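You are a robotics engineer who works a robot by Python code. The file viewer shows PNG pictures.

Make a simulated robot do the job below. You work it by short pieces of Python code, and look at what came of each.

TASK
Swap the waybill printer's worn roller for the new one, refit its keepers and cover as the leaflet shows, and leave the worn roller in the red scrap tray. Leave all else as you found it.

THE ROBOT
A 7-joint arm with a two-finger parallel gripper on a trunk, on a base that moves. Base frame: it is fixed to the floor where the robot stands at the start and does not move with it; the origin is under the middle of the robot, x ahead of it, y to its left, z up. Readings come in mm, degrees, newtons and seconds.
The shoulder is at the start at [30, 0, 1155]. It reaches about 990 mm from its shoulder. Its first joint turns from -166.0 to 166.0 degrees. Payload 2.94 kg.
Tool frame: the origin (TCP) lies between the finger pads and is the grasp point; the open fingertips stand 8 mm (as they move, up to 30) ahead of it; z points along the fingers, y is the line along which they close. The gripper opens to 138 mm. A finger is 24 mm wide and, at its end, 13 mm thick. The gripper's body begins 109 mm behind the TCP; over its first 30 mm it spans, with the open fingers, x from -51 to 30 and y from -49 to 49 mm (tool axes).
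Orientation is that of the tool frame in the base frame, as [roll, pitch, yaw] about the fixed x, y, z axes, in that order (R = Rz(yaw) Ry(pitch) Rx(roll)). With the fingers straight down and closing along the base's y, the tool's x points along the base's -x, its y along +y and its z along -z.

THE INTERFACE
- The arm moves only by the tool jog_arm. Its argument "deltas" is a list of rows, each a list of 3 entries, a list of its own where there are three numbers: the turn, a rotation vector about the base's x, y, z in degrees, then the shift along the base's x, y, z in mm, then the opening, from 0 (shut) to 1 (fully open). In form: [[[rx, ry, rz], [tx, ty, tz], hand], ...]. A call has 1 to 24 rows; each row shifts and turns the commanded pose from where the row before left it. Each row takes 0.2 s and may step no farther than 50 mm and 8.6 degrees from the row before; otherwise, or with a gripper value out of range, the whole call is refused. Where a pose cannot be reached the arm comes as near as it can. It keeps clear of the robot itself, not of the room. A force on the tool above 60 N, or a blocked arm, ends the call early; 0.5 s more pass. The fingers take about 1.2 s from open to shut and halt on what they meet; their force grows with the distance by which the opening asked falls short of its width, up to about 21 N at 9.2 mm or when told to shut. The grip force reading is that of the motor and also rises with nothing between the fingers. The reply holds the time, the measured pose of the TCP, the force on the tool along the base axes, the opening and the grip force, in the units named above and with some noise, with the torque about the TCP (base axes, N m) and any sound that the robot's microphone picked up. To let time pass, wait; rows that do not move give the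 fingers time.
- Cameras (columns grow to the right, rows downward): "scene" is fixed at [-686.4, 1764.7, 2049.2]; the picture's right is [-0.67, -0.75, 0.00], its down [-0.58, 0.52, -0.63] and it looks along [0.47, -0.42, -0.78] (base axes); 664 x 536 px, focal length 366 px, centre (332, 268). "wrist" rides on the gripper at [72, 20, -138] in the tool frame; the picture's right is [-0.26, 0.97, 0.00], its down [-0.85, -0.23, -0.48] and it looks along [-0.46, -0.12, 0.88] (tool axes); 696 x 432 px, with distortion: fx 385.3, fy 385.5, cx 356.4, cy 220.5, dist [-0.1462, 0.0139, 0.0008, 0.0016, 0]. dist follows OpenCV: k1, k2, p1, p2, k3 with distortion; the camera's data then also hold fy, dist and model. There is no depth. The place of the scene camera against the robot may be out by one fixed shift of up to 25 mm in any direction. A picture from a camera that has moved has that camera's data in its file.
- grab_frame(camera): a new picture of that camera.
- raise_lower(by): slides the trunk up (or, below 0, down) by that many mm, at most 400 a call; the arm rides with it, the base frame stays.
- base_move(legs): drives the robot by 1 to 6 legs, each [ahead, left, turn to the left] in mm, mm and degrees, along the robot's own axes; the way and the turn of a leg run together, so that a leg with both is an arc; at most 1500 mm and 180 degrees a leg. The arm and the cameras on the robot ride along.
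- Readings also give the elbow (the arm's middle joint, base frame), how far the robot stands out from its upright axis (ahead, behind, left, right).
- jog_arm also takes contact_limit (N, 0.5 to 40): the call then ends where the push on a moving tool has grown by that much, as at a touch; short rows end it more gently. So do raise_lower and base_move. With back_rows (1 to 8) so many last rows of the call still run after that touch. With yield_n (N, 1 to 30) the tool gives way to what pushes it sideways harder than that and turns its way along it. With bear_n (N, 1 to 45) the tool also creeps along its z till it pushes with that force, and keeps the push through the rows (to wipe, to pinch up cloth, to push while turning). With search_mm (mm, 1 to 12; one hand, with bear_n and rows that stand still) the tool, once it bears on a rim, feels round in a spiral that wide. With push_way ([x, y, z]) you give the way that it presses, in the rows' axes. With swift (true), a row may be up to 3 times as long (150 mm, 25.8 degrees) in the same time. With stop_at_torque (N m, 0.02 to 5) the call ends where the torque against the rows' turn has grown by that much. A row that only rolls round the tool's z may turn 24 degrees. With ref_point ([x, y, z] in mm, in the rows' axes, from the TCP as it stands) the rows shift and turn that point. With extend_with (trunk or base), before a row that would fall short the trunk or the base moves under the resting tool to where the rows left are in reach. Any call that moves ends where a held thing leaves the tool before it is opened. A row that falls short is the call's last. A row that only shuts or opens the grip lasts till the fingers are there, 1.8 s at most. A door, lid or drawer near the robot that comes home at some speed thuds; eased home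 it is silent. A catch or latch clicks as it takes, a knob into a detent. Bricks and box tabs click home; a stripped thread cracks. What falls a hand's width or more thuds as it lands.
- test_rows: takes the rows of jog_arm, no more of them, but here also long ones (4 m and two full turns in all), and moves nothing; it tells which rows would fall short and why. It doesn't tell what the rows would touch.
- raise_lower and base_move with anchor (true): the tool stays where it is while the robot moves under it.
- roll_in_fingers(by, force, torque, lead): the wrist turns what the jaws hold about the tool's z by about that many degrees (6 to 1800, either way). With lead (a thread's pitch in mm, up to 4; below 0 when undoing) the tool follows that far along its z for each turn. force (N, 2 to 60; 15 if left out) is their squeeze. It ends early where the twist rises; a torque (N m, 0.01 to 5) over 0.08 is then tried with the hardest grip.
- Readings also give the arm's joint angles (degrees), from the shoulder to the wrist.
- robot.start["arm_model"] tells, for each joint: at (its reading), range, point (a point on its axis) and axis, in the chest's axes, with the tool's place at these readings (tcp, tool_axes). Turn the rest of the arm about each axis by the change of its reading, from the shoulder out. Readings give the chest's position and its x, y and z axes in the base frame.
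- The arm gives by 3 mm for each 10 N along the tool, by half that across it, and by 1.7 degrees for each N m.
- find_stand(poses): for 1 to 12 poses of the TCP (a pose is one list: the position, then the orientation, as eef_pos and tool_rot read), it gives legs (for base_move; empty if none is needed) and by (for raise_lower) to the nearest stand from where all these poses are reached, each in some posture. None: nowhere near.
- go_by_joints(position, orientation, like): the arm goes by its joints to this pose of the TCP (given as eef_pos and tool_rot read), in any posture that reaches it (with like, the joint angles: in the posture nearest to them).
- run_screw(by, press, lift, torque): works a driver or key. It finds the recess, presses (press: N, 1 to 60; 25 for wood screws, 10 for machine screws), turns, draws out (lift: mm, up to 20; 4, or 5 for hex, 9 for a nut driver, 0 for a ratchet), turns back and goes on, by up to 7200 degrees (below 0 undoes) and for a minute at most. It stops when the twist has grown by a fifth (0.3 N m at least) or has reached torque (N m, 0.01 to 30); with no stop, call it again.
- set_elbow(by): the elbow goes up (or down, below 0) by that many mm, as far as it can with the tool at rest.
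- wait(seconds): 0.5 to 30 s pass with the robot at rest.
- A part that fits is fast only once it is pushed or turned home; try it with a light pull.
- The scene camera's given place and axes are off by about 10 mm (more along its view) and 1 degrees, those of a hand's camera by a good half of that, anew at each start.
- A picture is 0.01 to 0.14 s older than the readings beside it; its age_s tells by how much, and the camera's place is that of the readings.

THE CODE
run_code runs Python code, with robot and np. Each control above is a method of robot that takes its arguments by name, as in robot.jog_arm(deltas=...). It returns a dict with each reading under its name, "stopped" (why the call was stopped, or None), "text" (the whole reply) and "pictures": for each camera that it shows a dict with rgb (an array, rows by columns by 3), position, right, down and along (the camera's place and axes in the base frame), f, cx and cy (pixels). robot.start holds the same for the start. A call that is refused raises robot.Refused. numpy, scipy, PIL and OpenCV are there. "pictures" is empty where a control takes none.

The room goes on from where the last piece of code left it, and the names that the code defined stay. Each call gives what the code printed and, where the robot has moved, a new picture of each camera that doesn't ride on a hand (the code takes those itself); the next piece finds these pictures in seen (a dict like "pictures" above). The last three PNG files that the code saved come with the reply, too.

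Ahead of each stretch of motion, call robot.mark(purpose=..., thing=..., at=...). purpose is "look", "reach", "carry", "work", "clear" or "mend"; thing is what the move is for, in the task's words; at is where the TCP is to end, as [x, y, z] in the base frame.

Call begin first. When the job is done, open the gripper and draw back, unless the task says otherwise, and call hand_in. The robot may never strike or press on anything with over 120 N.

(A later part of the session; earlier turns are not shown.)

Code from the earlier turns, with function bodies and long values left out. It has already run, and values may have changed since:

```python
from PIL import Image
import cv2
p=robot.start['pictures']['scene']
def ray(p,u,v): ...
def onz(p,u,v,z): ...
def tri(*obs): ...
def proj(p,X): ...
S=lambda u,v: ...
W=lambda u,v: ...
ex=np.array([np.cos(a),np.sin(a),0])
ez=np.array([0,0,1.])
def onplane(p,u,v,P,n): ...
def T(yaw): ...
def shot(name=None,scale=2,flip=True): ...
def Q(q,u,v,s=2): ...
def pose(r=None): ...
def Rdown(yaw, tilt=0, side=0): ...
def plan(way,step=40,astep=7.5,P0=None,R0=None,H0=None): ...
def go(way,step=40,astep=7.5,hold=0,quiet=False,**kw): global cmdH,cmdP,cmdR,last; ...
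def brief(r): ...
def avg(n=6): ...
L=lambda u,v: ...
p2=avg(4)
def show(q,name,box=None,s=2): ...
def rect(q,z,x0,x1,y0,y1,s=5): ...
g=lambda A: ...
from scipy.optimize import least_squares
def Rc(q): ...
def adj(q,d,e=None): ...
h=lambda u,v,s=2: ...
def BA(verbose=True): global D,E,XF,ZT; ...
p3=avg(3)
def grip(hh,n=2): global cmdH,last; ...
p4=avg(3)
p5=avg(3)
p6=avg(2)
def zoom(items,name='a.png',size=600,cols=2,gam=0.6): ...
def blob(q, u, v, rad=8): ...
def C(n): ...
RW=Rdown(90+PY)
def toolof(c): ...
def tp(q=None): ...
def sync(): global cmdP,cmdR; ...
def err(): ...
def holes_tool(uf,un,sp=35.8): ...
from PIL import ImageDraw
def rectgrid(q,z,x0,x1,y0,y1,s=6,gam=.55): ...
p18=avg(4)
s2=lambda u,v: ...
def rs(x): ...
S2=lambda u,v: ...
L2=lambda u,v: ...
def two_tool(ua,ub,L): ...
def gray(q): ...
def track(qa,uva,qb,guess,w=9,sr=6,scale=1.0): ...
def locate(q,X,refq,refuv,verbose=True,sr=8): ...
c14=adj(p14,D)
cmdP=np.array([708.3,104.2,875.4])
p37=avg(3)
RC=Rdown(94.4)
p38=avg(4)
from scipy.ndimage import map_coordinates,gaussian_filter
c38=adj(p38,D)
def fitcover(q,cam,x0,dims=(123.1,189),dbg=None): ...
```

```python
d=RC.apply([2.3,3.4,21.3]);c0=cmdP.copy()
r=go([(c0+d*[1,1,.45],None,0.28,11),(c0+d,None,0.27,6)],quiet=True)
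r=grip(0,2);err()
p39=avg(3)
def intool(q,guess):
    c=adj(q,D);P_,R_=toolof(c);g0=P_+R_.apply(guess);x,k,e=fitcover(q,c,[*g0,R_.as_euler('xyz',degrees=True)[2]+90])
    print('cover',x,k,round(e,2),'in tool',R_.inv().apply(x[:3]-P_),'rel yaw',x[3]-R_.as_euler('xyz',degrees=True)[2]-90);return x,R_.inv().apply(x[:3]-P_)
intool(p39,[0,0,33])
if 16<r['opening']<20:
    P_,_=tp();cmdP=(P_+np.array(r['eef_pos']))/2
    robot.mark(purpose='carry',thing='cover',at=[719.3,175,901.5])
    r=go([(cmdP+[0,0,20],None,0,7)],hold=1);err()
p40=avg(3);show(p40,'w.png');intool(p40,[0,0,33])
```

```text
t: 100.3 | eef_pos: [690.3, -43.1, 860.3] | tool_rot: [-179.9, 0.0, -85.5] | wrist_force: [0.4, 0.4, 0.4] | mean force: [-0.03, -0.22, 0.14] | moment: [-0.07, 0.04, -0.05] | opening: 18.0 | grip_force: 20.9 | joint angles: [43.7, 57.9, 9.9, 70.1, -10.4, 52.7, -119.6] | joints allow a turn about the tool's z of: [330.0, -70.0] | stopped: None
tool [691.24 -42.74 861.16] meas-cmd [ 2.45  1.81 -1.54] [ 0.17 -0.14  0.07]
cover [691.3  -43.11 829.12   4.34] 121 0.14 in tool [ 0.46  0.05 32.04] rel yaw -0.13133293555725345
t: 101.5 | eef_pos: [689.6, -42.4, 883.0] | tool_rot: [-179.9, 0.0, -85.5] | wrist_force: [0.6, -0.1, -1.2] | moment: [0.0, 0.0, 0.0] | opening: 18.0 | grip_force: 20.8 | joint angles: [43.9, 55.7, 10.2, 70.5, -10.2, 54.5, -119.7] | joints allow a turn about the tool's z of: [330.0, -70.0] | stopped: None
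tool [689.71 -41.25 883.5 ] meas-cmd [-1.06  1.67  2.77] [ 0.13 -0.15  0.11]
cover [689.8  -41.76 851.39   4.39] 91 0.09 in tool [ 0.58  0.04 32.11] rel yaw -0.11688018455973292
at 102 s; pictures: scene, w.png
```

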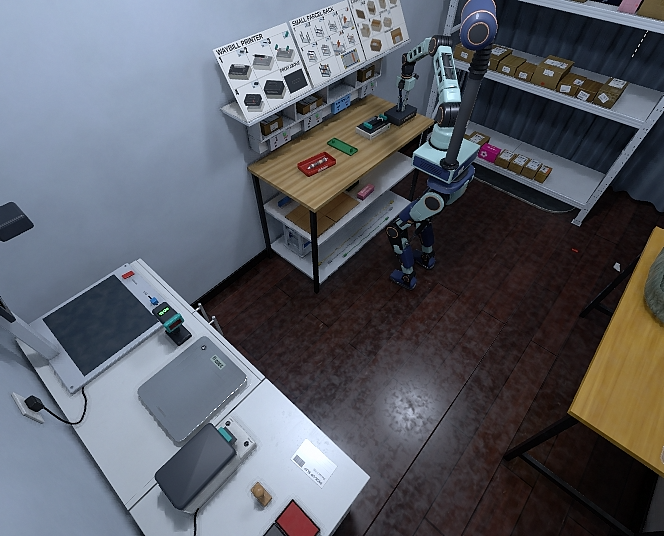

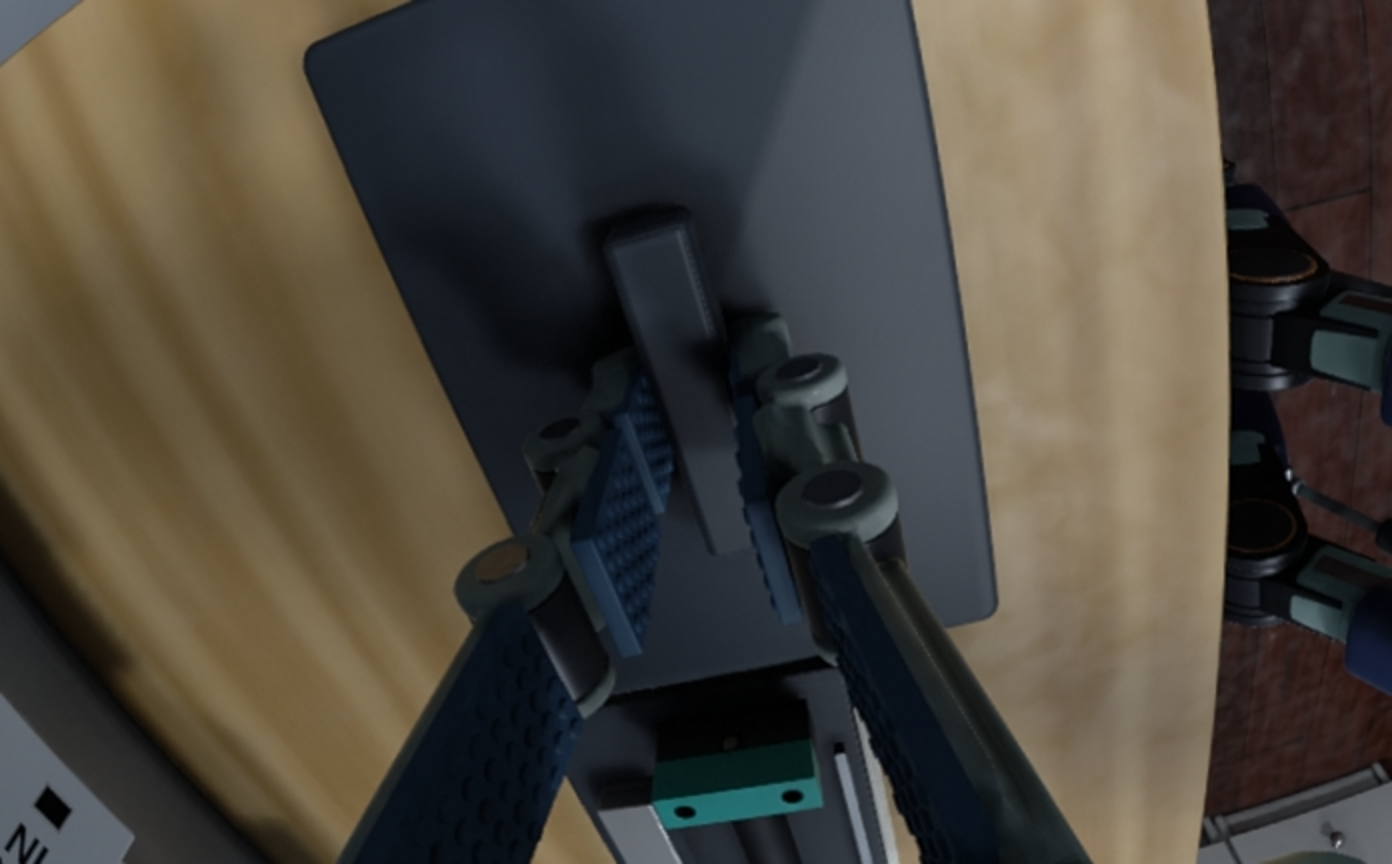

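```python
RS=Rdown(93.25)
r=go([([690.5,-42,940],None,0,20),([692,-30,955],None,0,20),([717,158,957],RS,0,25),([719.3,173,953],RS,0,12),([719.4,175.3,921],RS,0,11)],hold=1);err()
p41=avg(4);show(p41,'w.png')
if not r['stopped']: x41,t41=intool(p41,[0.5,0,32])
```

```text
t: 105.5 | eef_pos: [718.1, 174.7, 921.2] | tool_rot: [-179.9, 0.0, -86.6] | wrist_force: [0.8, -0.2, -0.5] | moment: [0.03, 0.04, 0.0] | opening: 18.0 | grip_force: 20.8 | joint angles: [25.4, 44.7, 11.8, 85.3, -10.5, 51.0, -96.7] | joints allow a turn about the tool's z of: [310.0, -100.0] | stopped: None
tool [716.17 175.09 920.18] meas-cmd [-3.23 -0.21 -0.82] [ 0.18 -0.16  0.13]
cover [716.22 174.86 888.11   3.27] 123 0.14 in tool [ 0.33  0.06 32.07] rel yaw -0.11082259744486578
at 106 s; pictures: scene, w.png
```

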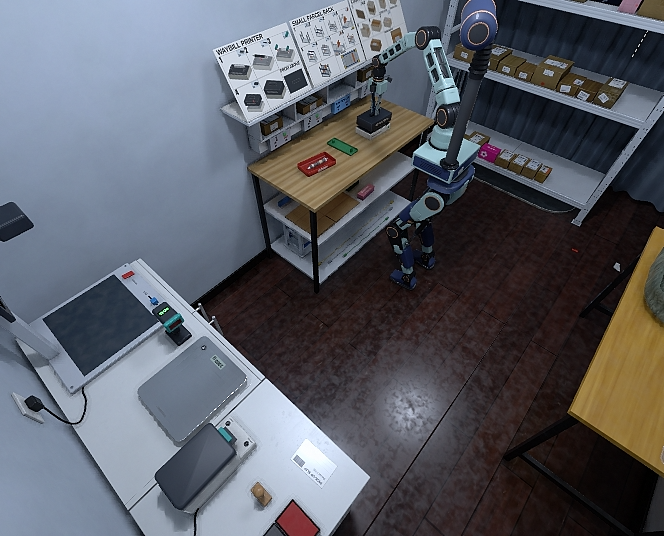

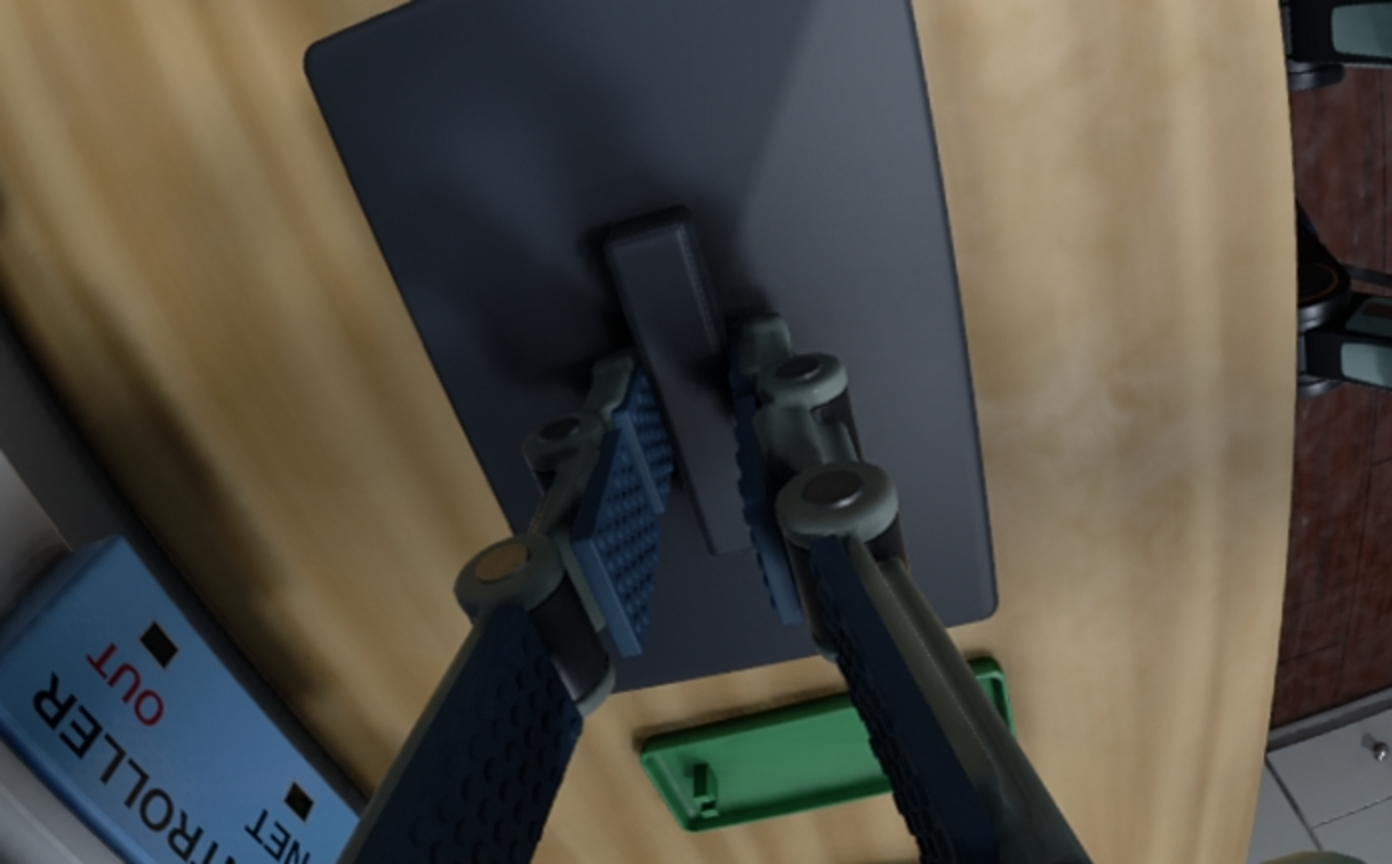

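```python
c5=adj(p5,D)
refC={'out':h(158,646),'net':h(300,804),'box':h(121,538),'O':h(145,712),'R':h(50,697),'gFR':h(644,745),'gNR':h(995,657)}
XC={}
XC['out']=tri((c5,*refC['out']),Q(C('p2'),193,574),Q(C('p3'),130,682),Q(C('p7'),237,715))[0]
XC['net']=tri((c5,*refC['net']),Q(C('p3'),283,838),Q(c14,115,738),Q(adj(p18,D),0,0) if False else Q(C('p12'),119,732))[0]
XC['box']=tri((c5,*refC['box']),Q(C('p2'),162,480),Q(C('p7'),200,625),Q(C('p3'),88,566))[0]
for k in ('O','R'): XC[k]=onplane(c5,*refC[k],XC['out'],ex)
for k in ('gFR','gNR'): XC[k]=onz(c5,*refC[k],790)
print(XC)
# put all on p5's rays
for k in XC:
    o,d_=ray(c5,*refC[k]);XC[k]=o+d_*((XC[k]-o)@d_)
for keys in (list(XC),['out','net','box','O','R']):
    Xs={k:XC[k] for k in keys}
    P4,R4=locate(p4,Xs,p5,refC);P41,R41=locate(p41,Xs,p5,refC)
    seatC=P4+R4.apply([2.45,-0.08,36.2+48]);nowC=P41+R41.apply(t41+[0,0,48])
    print(seatC,nowC,seatC-nowC,R4.as_euler('xyz',degrees=True),R41.as_euler('xyz',degrees=True))
```

```text
{'out': array([906.29, 225.23, 896.22]), 'net': array([899.45, 306.28, 894.15]), 'box': array([911.96, 192.76, 880.37]), 'O': array([905.12, 235.03, 915.76]), 'R': array([908.24, 208.86, 935.52]), 'gFR': array([806.65, 415.77, 790.  ]), 'gNR': array([625.85, 392.38, 790.  ])}
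['out', 'net', 'box', 'O', 'R', 'gFR', 'gNR'] [ 0.   0.1  0.1 -0.2 -0.6 -0.3 -0.   0.2  0.2  0.1  0.2 -0.  -0.1  0. ] [-0.1  -0.03  0.04 -1.97 -0.13  2.4 ]
['out', 'net', 'box', 'O', 'R', 'gFR', 'gNR'] [-0.  -0.   0.  -0.  -0.2  0.1 -0.   0.   0.2 -0.1  0.1 -0.1  0.   0.1] [-0.01  0.01  0.01  0.53  0.23  2.56]
[717.55 175.77 822.19] [716.84 175.21 842.66] [  0.71   0.56 -20.46] [179.79   0.29 -86.99] [-179.84    0.16  -86.6 ]
['out', 'net', 'box', 'O', 'R'] [ 0.   0.1  0.1 -0.2 -0.6 -0.3 -0.   0.2  0.2  0.1] [-0.08 -0.03  0.03 -2.   -0.14  2.4 ]
['out', 'net', 'box', 'O', 'R'] [-0.  -0.1  0.1  0.  -0.2  0.1 -0.   0.   0.1 -0. ] [-0.01 -0.03  0.02  0.67  0.33  2.29]
[717.52 175.8  822.21] [717.09 175.32 842.4 ] [  0.43   0.48 -20.19] [179.79   0.3  -87.  ] [-179.81    0.16  -86.6 ]
at 106 s; pictures: none, as the robot has not moved
```

```python
robot.mark(purpose='work',thing='cover',at=[718.5,175.5,900])
c0=cmdP.copy()
r=go([(c0+[0.5,0.5,-6],Rdown(93.12),0,6),(c0+[0.5,0.5,-28],None,0,1.8)],contact_limit=10);err()
p42=avg(4);show(p42,'w.png')
x42,t42=intool(p42,[0.5,0,32])
P42,R42=locate(p42,XC,p5,refC);print(P42+R42.apply(t42+[0,0,48])-seatC)
```

```text
t: 109.2 | eef_pos: [717.4, 175.5, 900.4] | tool_rot: [-179.8, -0.1, -86.6] | wrist_force: [0.6, -1.0, -0.9] | moment: [0.01, -0.05, -0.09] | opening: 18.0 | grip_force: 20.8 | joint angles: [25.0, 46.7, 11.5, 85.3, -11.0, 48.9, -96.2] | joints allow a turn about the tool's z of: [310.0, -100.0] | stopped in row 15: the force on the tool changed by as much as was asked; the commanded pose now lies on the row's line, as far along as the tool got | stopped: stopped in row 15: the force on the tool changed by as much as was asked; the commanded pose now lies on the row's line, as far along as the tool got
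tool [719.97 176.69 901.2 ] meas-cmd [2.57 1.19 0.8 ] [ 0.26 -0.06  0.03]
cover [720.13 176.33 869.22   3.31] 122 0.13 in tool [ 0.46  0.01 31.98] rel yaw -0.12052621505469574
['out', 'net', 'box', 'O', 'R', 'gFR', 'gNR'] [ 0.2  0.1  0.2 -0.3 -2.  -3.  -0.   0.2  0.1  0.2  0.  -0.1 -0.1  0.2] [-0.09  0.01 -0.04 -1.92 -0.09  0.98]
[ 0.94  0.26 -0.12]
at 109 s; pictures: scene, w.png
```

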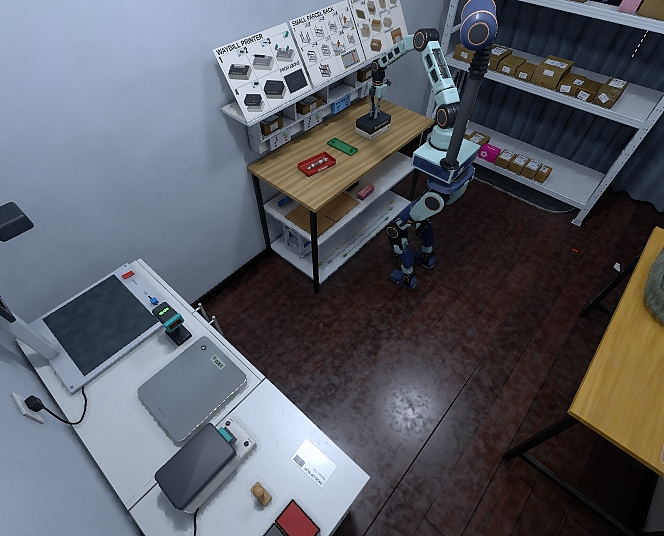

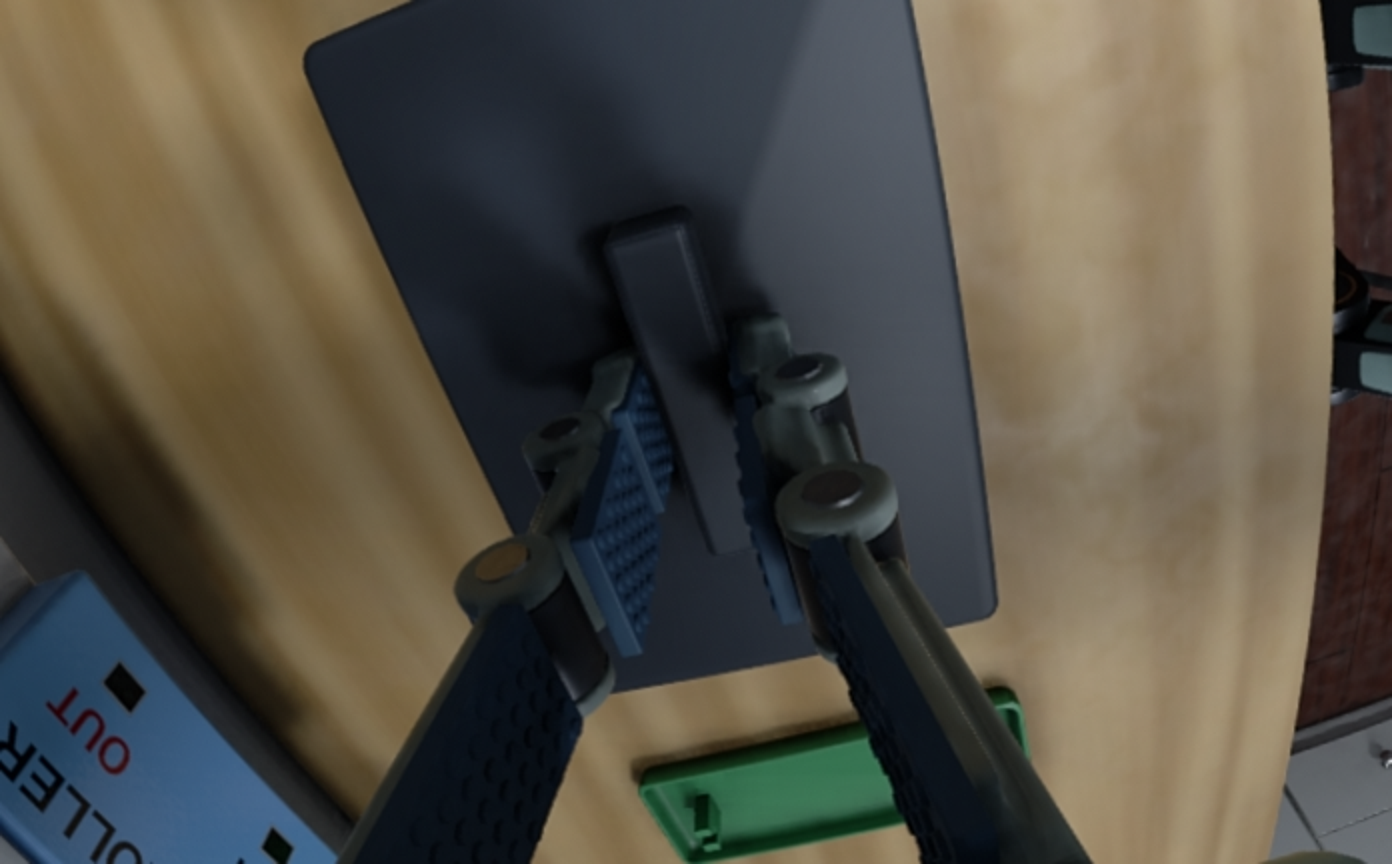

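```python
cmdP=np.array([718.5,176,900.5])
robot.mark(purpose='clear',thing='cover',at=[550,230,1010])
r=grip(0.3,1)
r=go([(cmdP+[0,0,40],None,0.34,20),([680,185,975],Rdown(80),0.5),([550,230,1010],Rdown(7),1.0)],step=35);err()
p43=avg(4);show(p43,'w.png')
```

```text
t: 109.8 | eef_pos: [717.3, 175.5, 900.3] | tool_rot: [-179.8, 0.0, -86.6] | wrist_force: [-0.6, 0.1, -0.2] | mean force: [0.03, 0.34, -0.34] | moment: [-0.01, 0.04, -0.01] | opening: 41.8 | grip_force: 0.0 | joint angles: [25.0, 46.7, 11.5, 85.3, -11.0, 48.9, -96.2] | joints allow a turn about the tool's z of: [310.0, -100.0] | stopped: None
t: 113.0 | eef_pos: [549.7, 230.3, 1009.6] | tool_rot: [-179.8, 0.2, -173.3] | wrist_force: [-0.4, 0.9, 1.0] | moment: [-0.02, 0.05, -0.01] | opening: 137.8 | grip_force: 0.0 | joint angles: [10.4, 13.2, -3.7, 120.2, 1.1, 46.5, -14.7] | joints allow a turn about the tool's z of: [240.0, -210.0] | stopped: None
tool [ 550.61  230.87 1009.37] meas-cmd [ 0.61  0.87 -0.63] [-0.04 -0.35 -0.16]
at 113 s; pictures: scene, w.png
```

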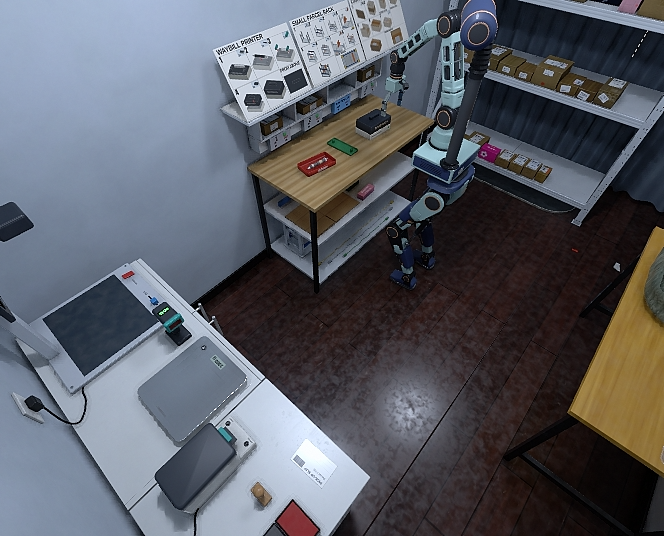

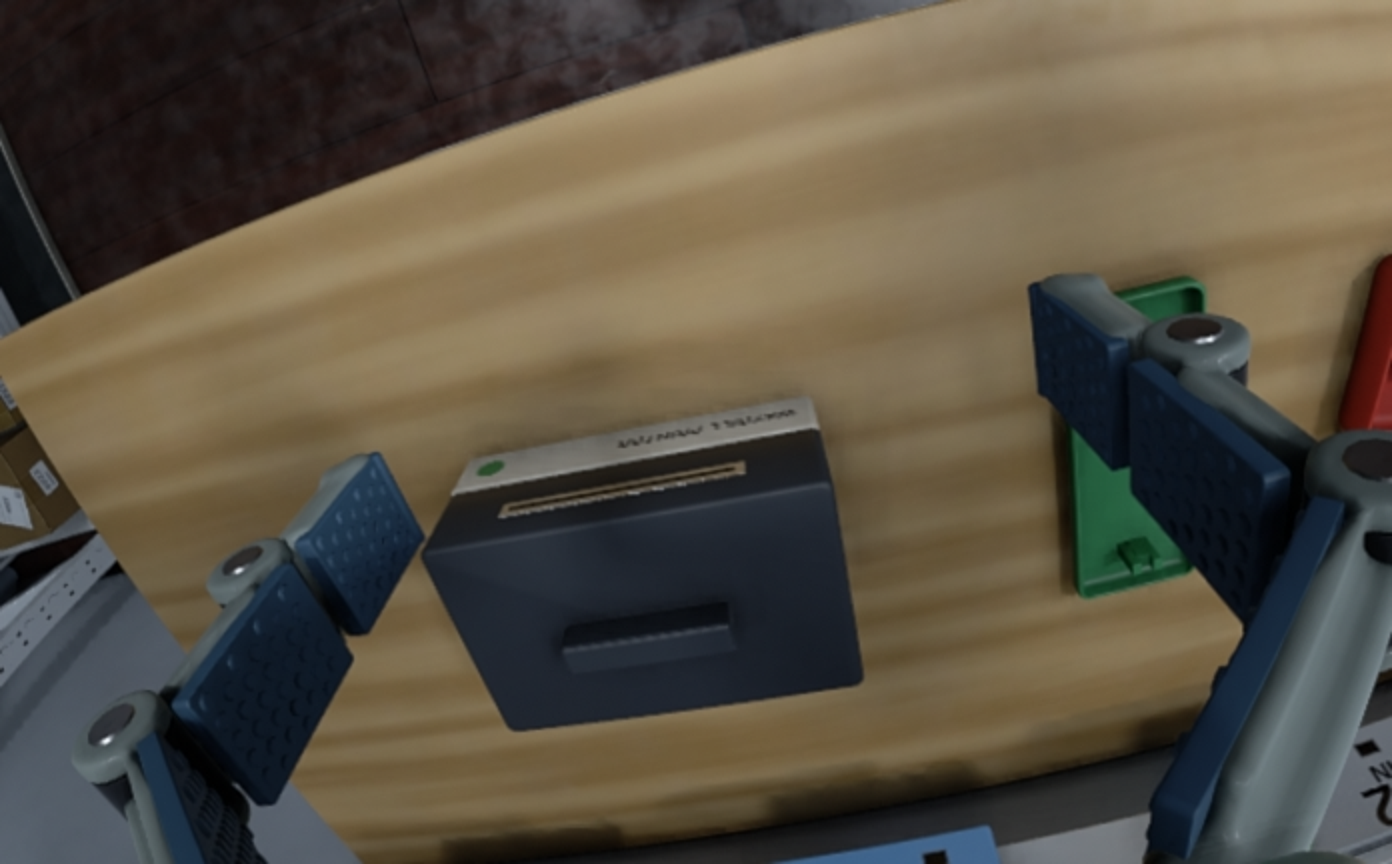

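```python
def front(c):
    a=np.radians(3.15);u=np.array([np.cos(a),np.sin(a),0]);v=np.array([-np.sin(a),np.cos(a),0]);o=np.array([719.3,175,0])-61.5*u
    s=5;ys=np.arange(105,-105,-1/s);zs=np.arange(880,770,-1/s);Z,Y=np.meshgrid(zs,ys,indexing='ij')
    X=o+Y.ravel()[:,None]*v+Z.ravel()[:,None]*ez;uv=proj(c,X).astype(np.float32)
    return cv2.remap(c['rgb'],uv[:,0].reshape(Z.shape),uv[:,1].reshape(Z.shape),cv2.INTER_CUBIC)
Image.fromarray(g(np.vstack([front(C('p1')),front(adj(p43,D))]))).save('a.png')
sn=robot.grab_frame(camera='scene')['pictures']['scene']
A=[Image.fromarray(x['rgb']).crop((240,80,440,210)).resize((1000,650),Image.BICUBIC) for x in (p,sn)]
M=Image.new('RGB',(1000,1300));M.paste(A[0],(0,0));M.paste(A[1],(0,650));M.save('b.png')
```

```text
at 113 s; pictures: a.png, b.png
```

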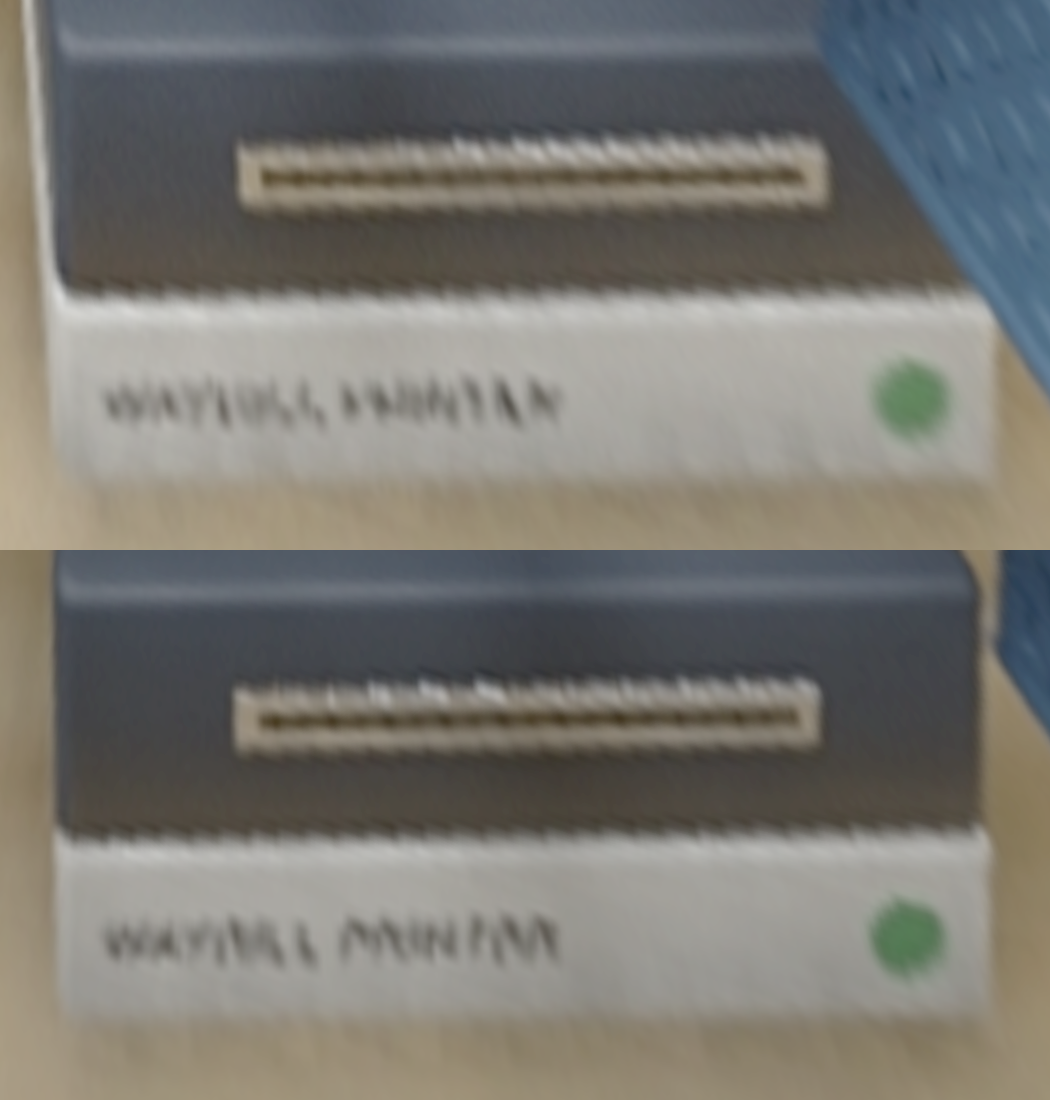

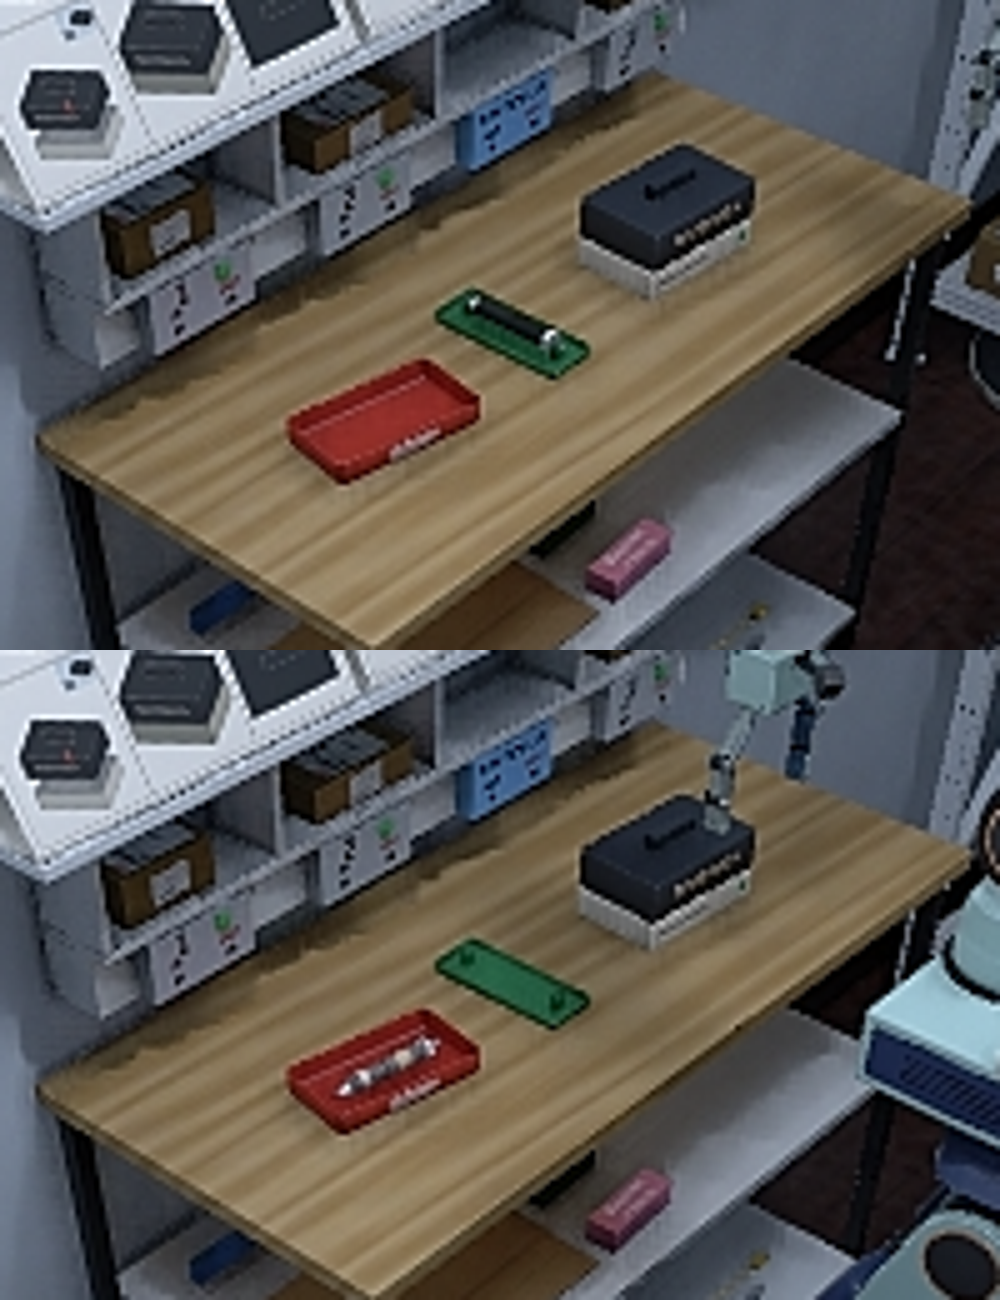

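Request:
hand_in()

```text
Handed in.
```

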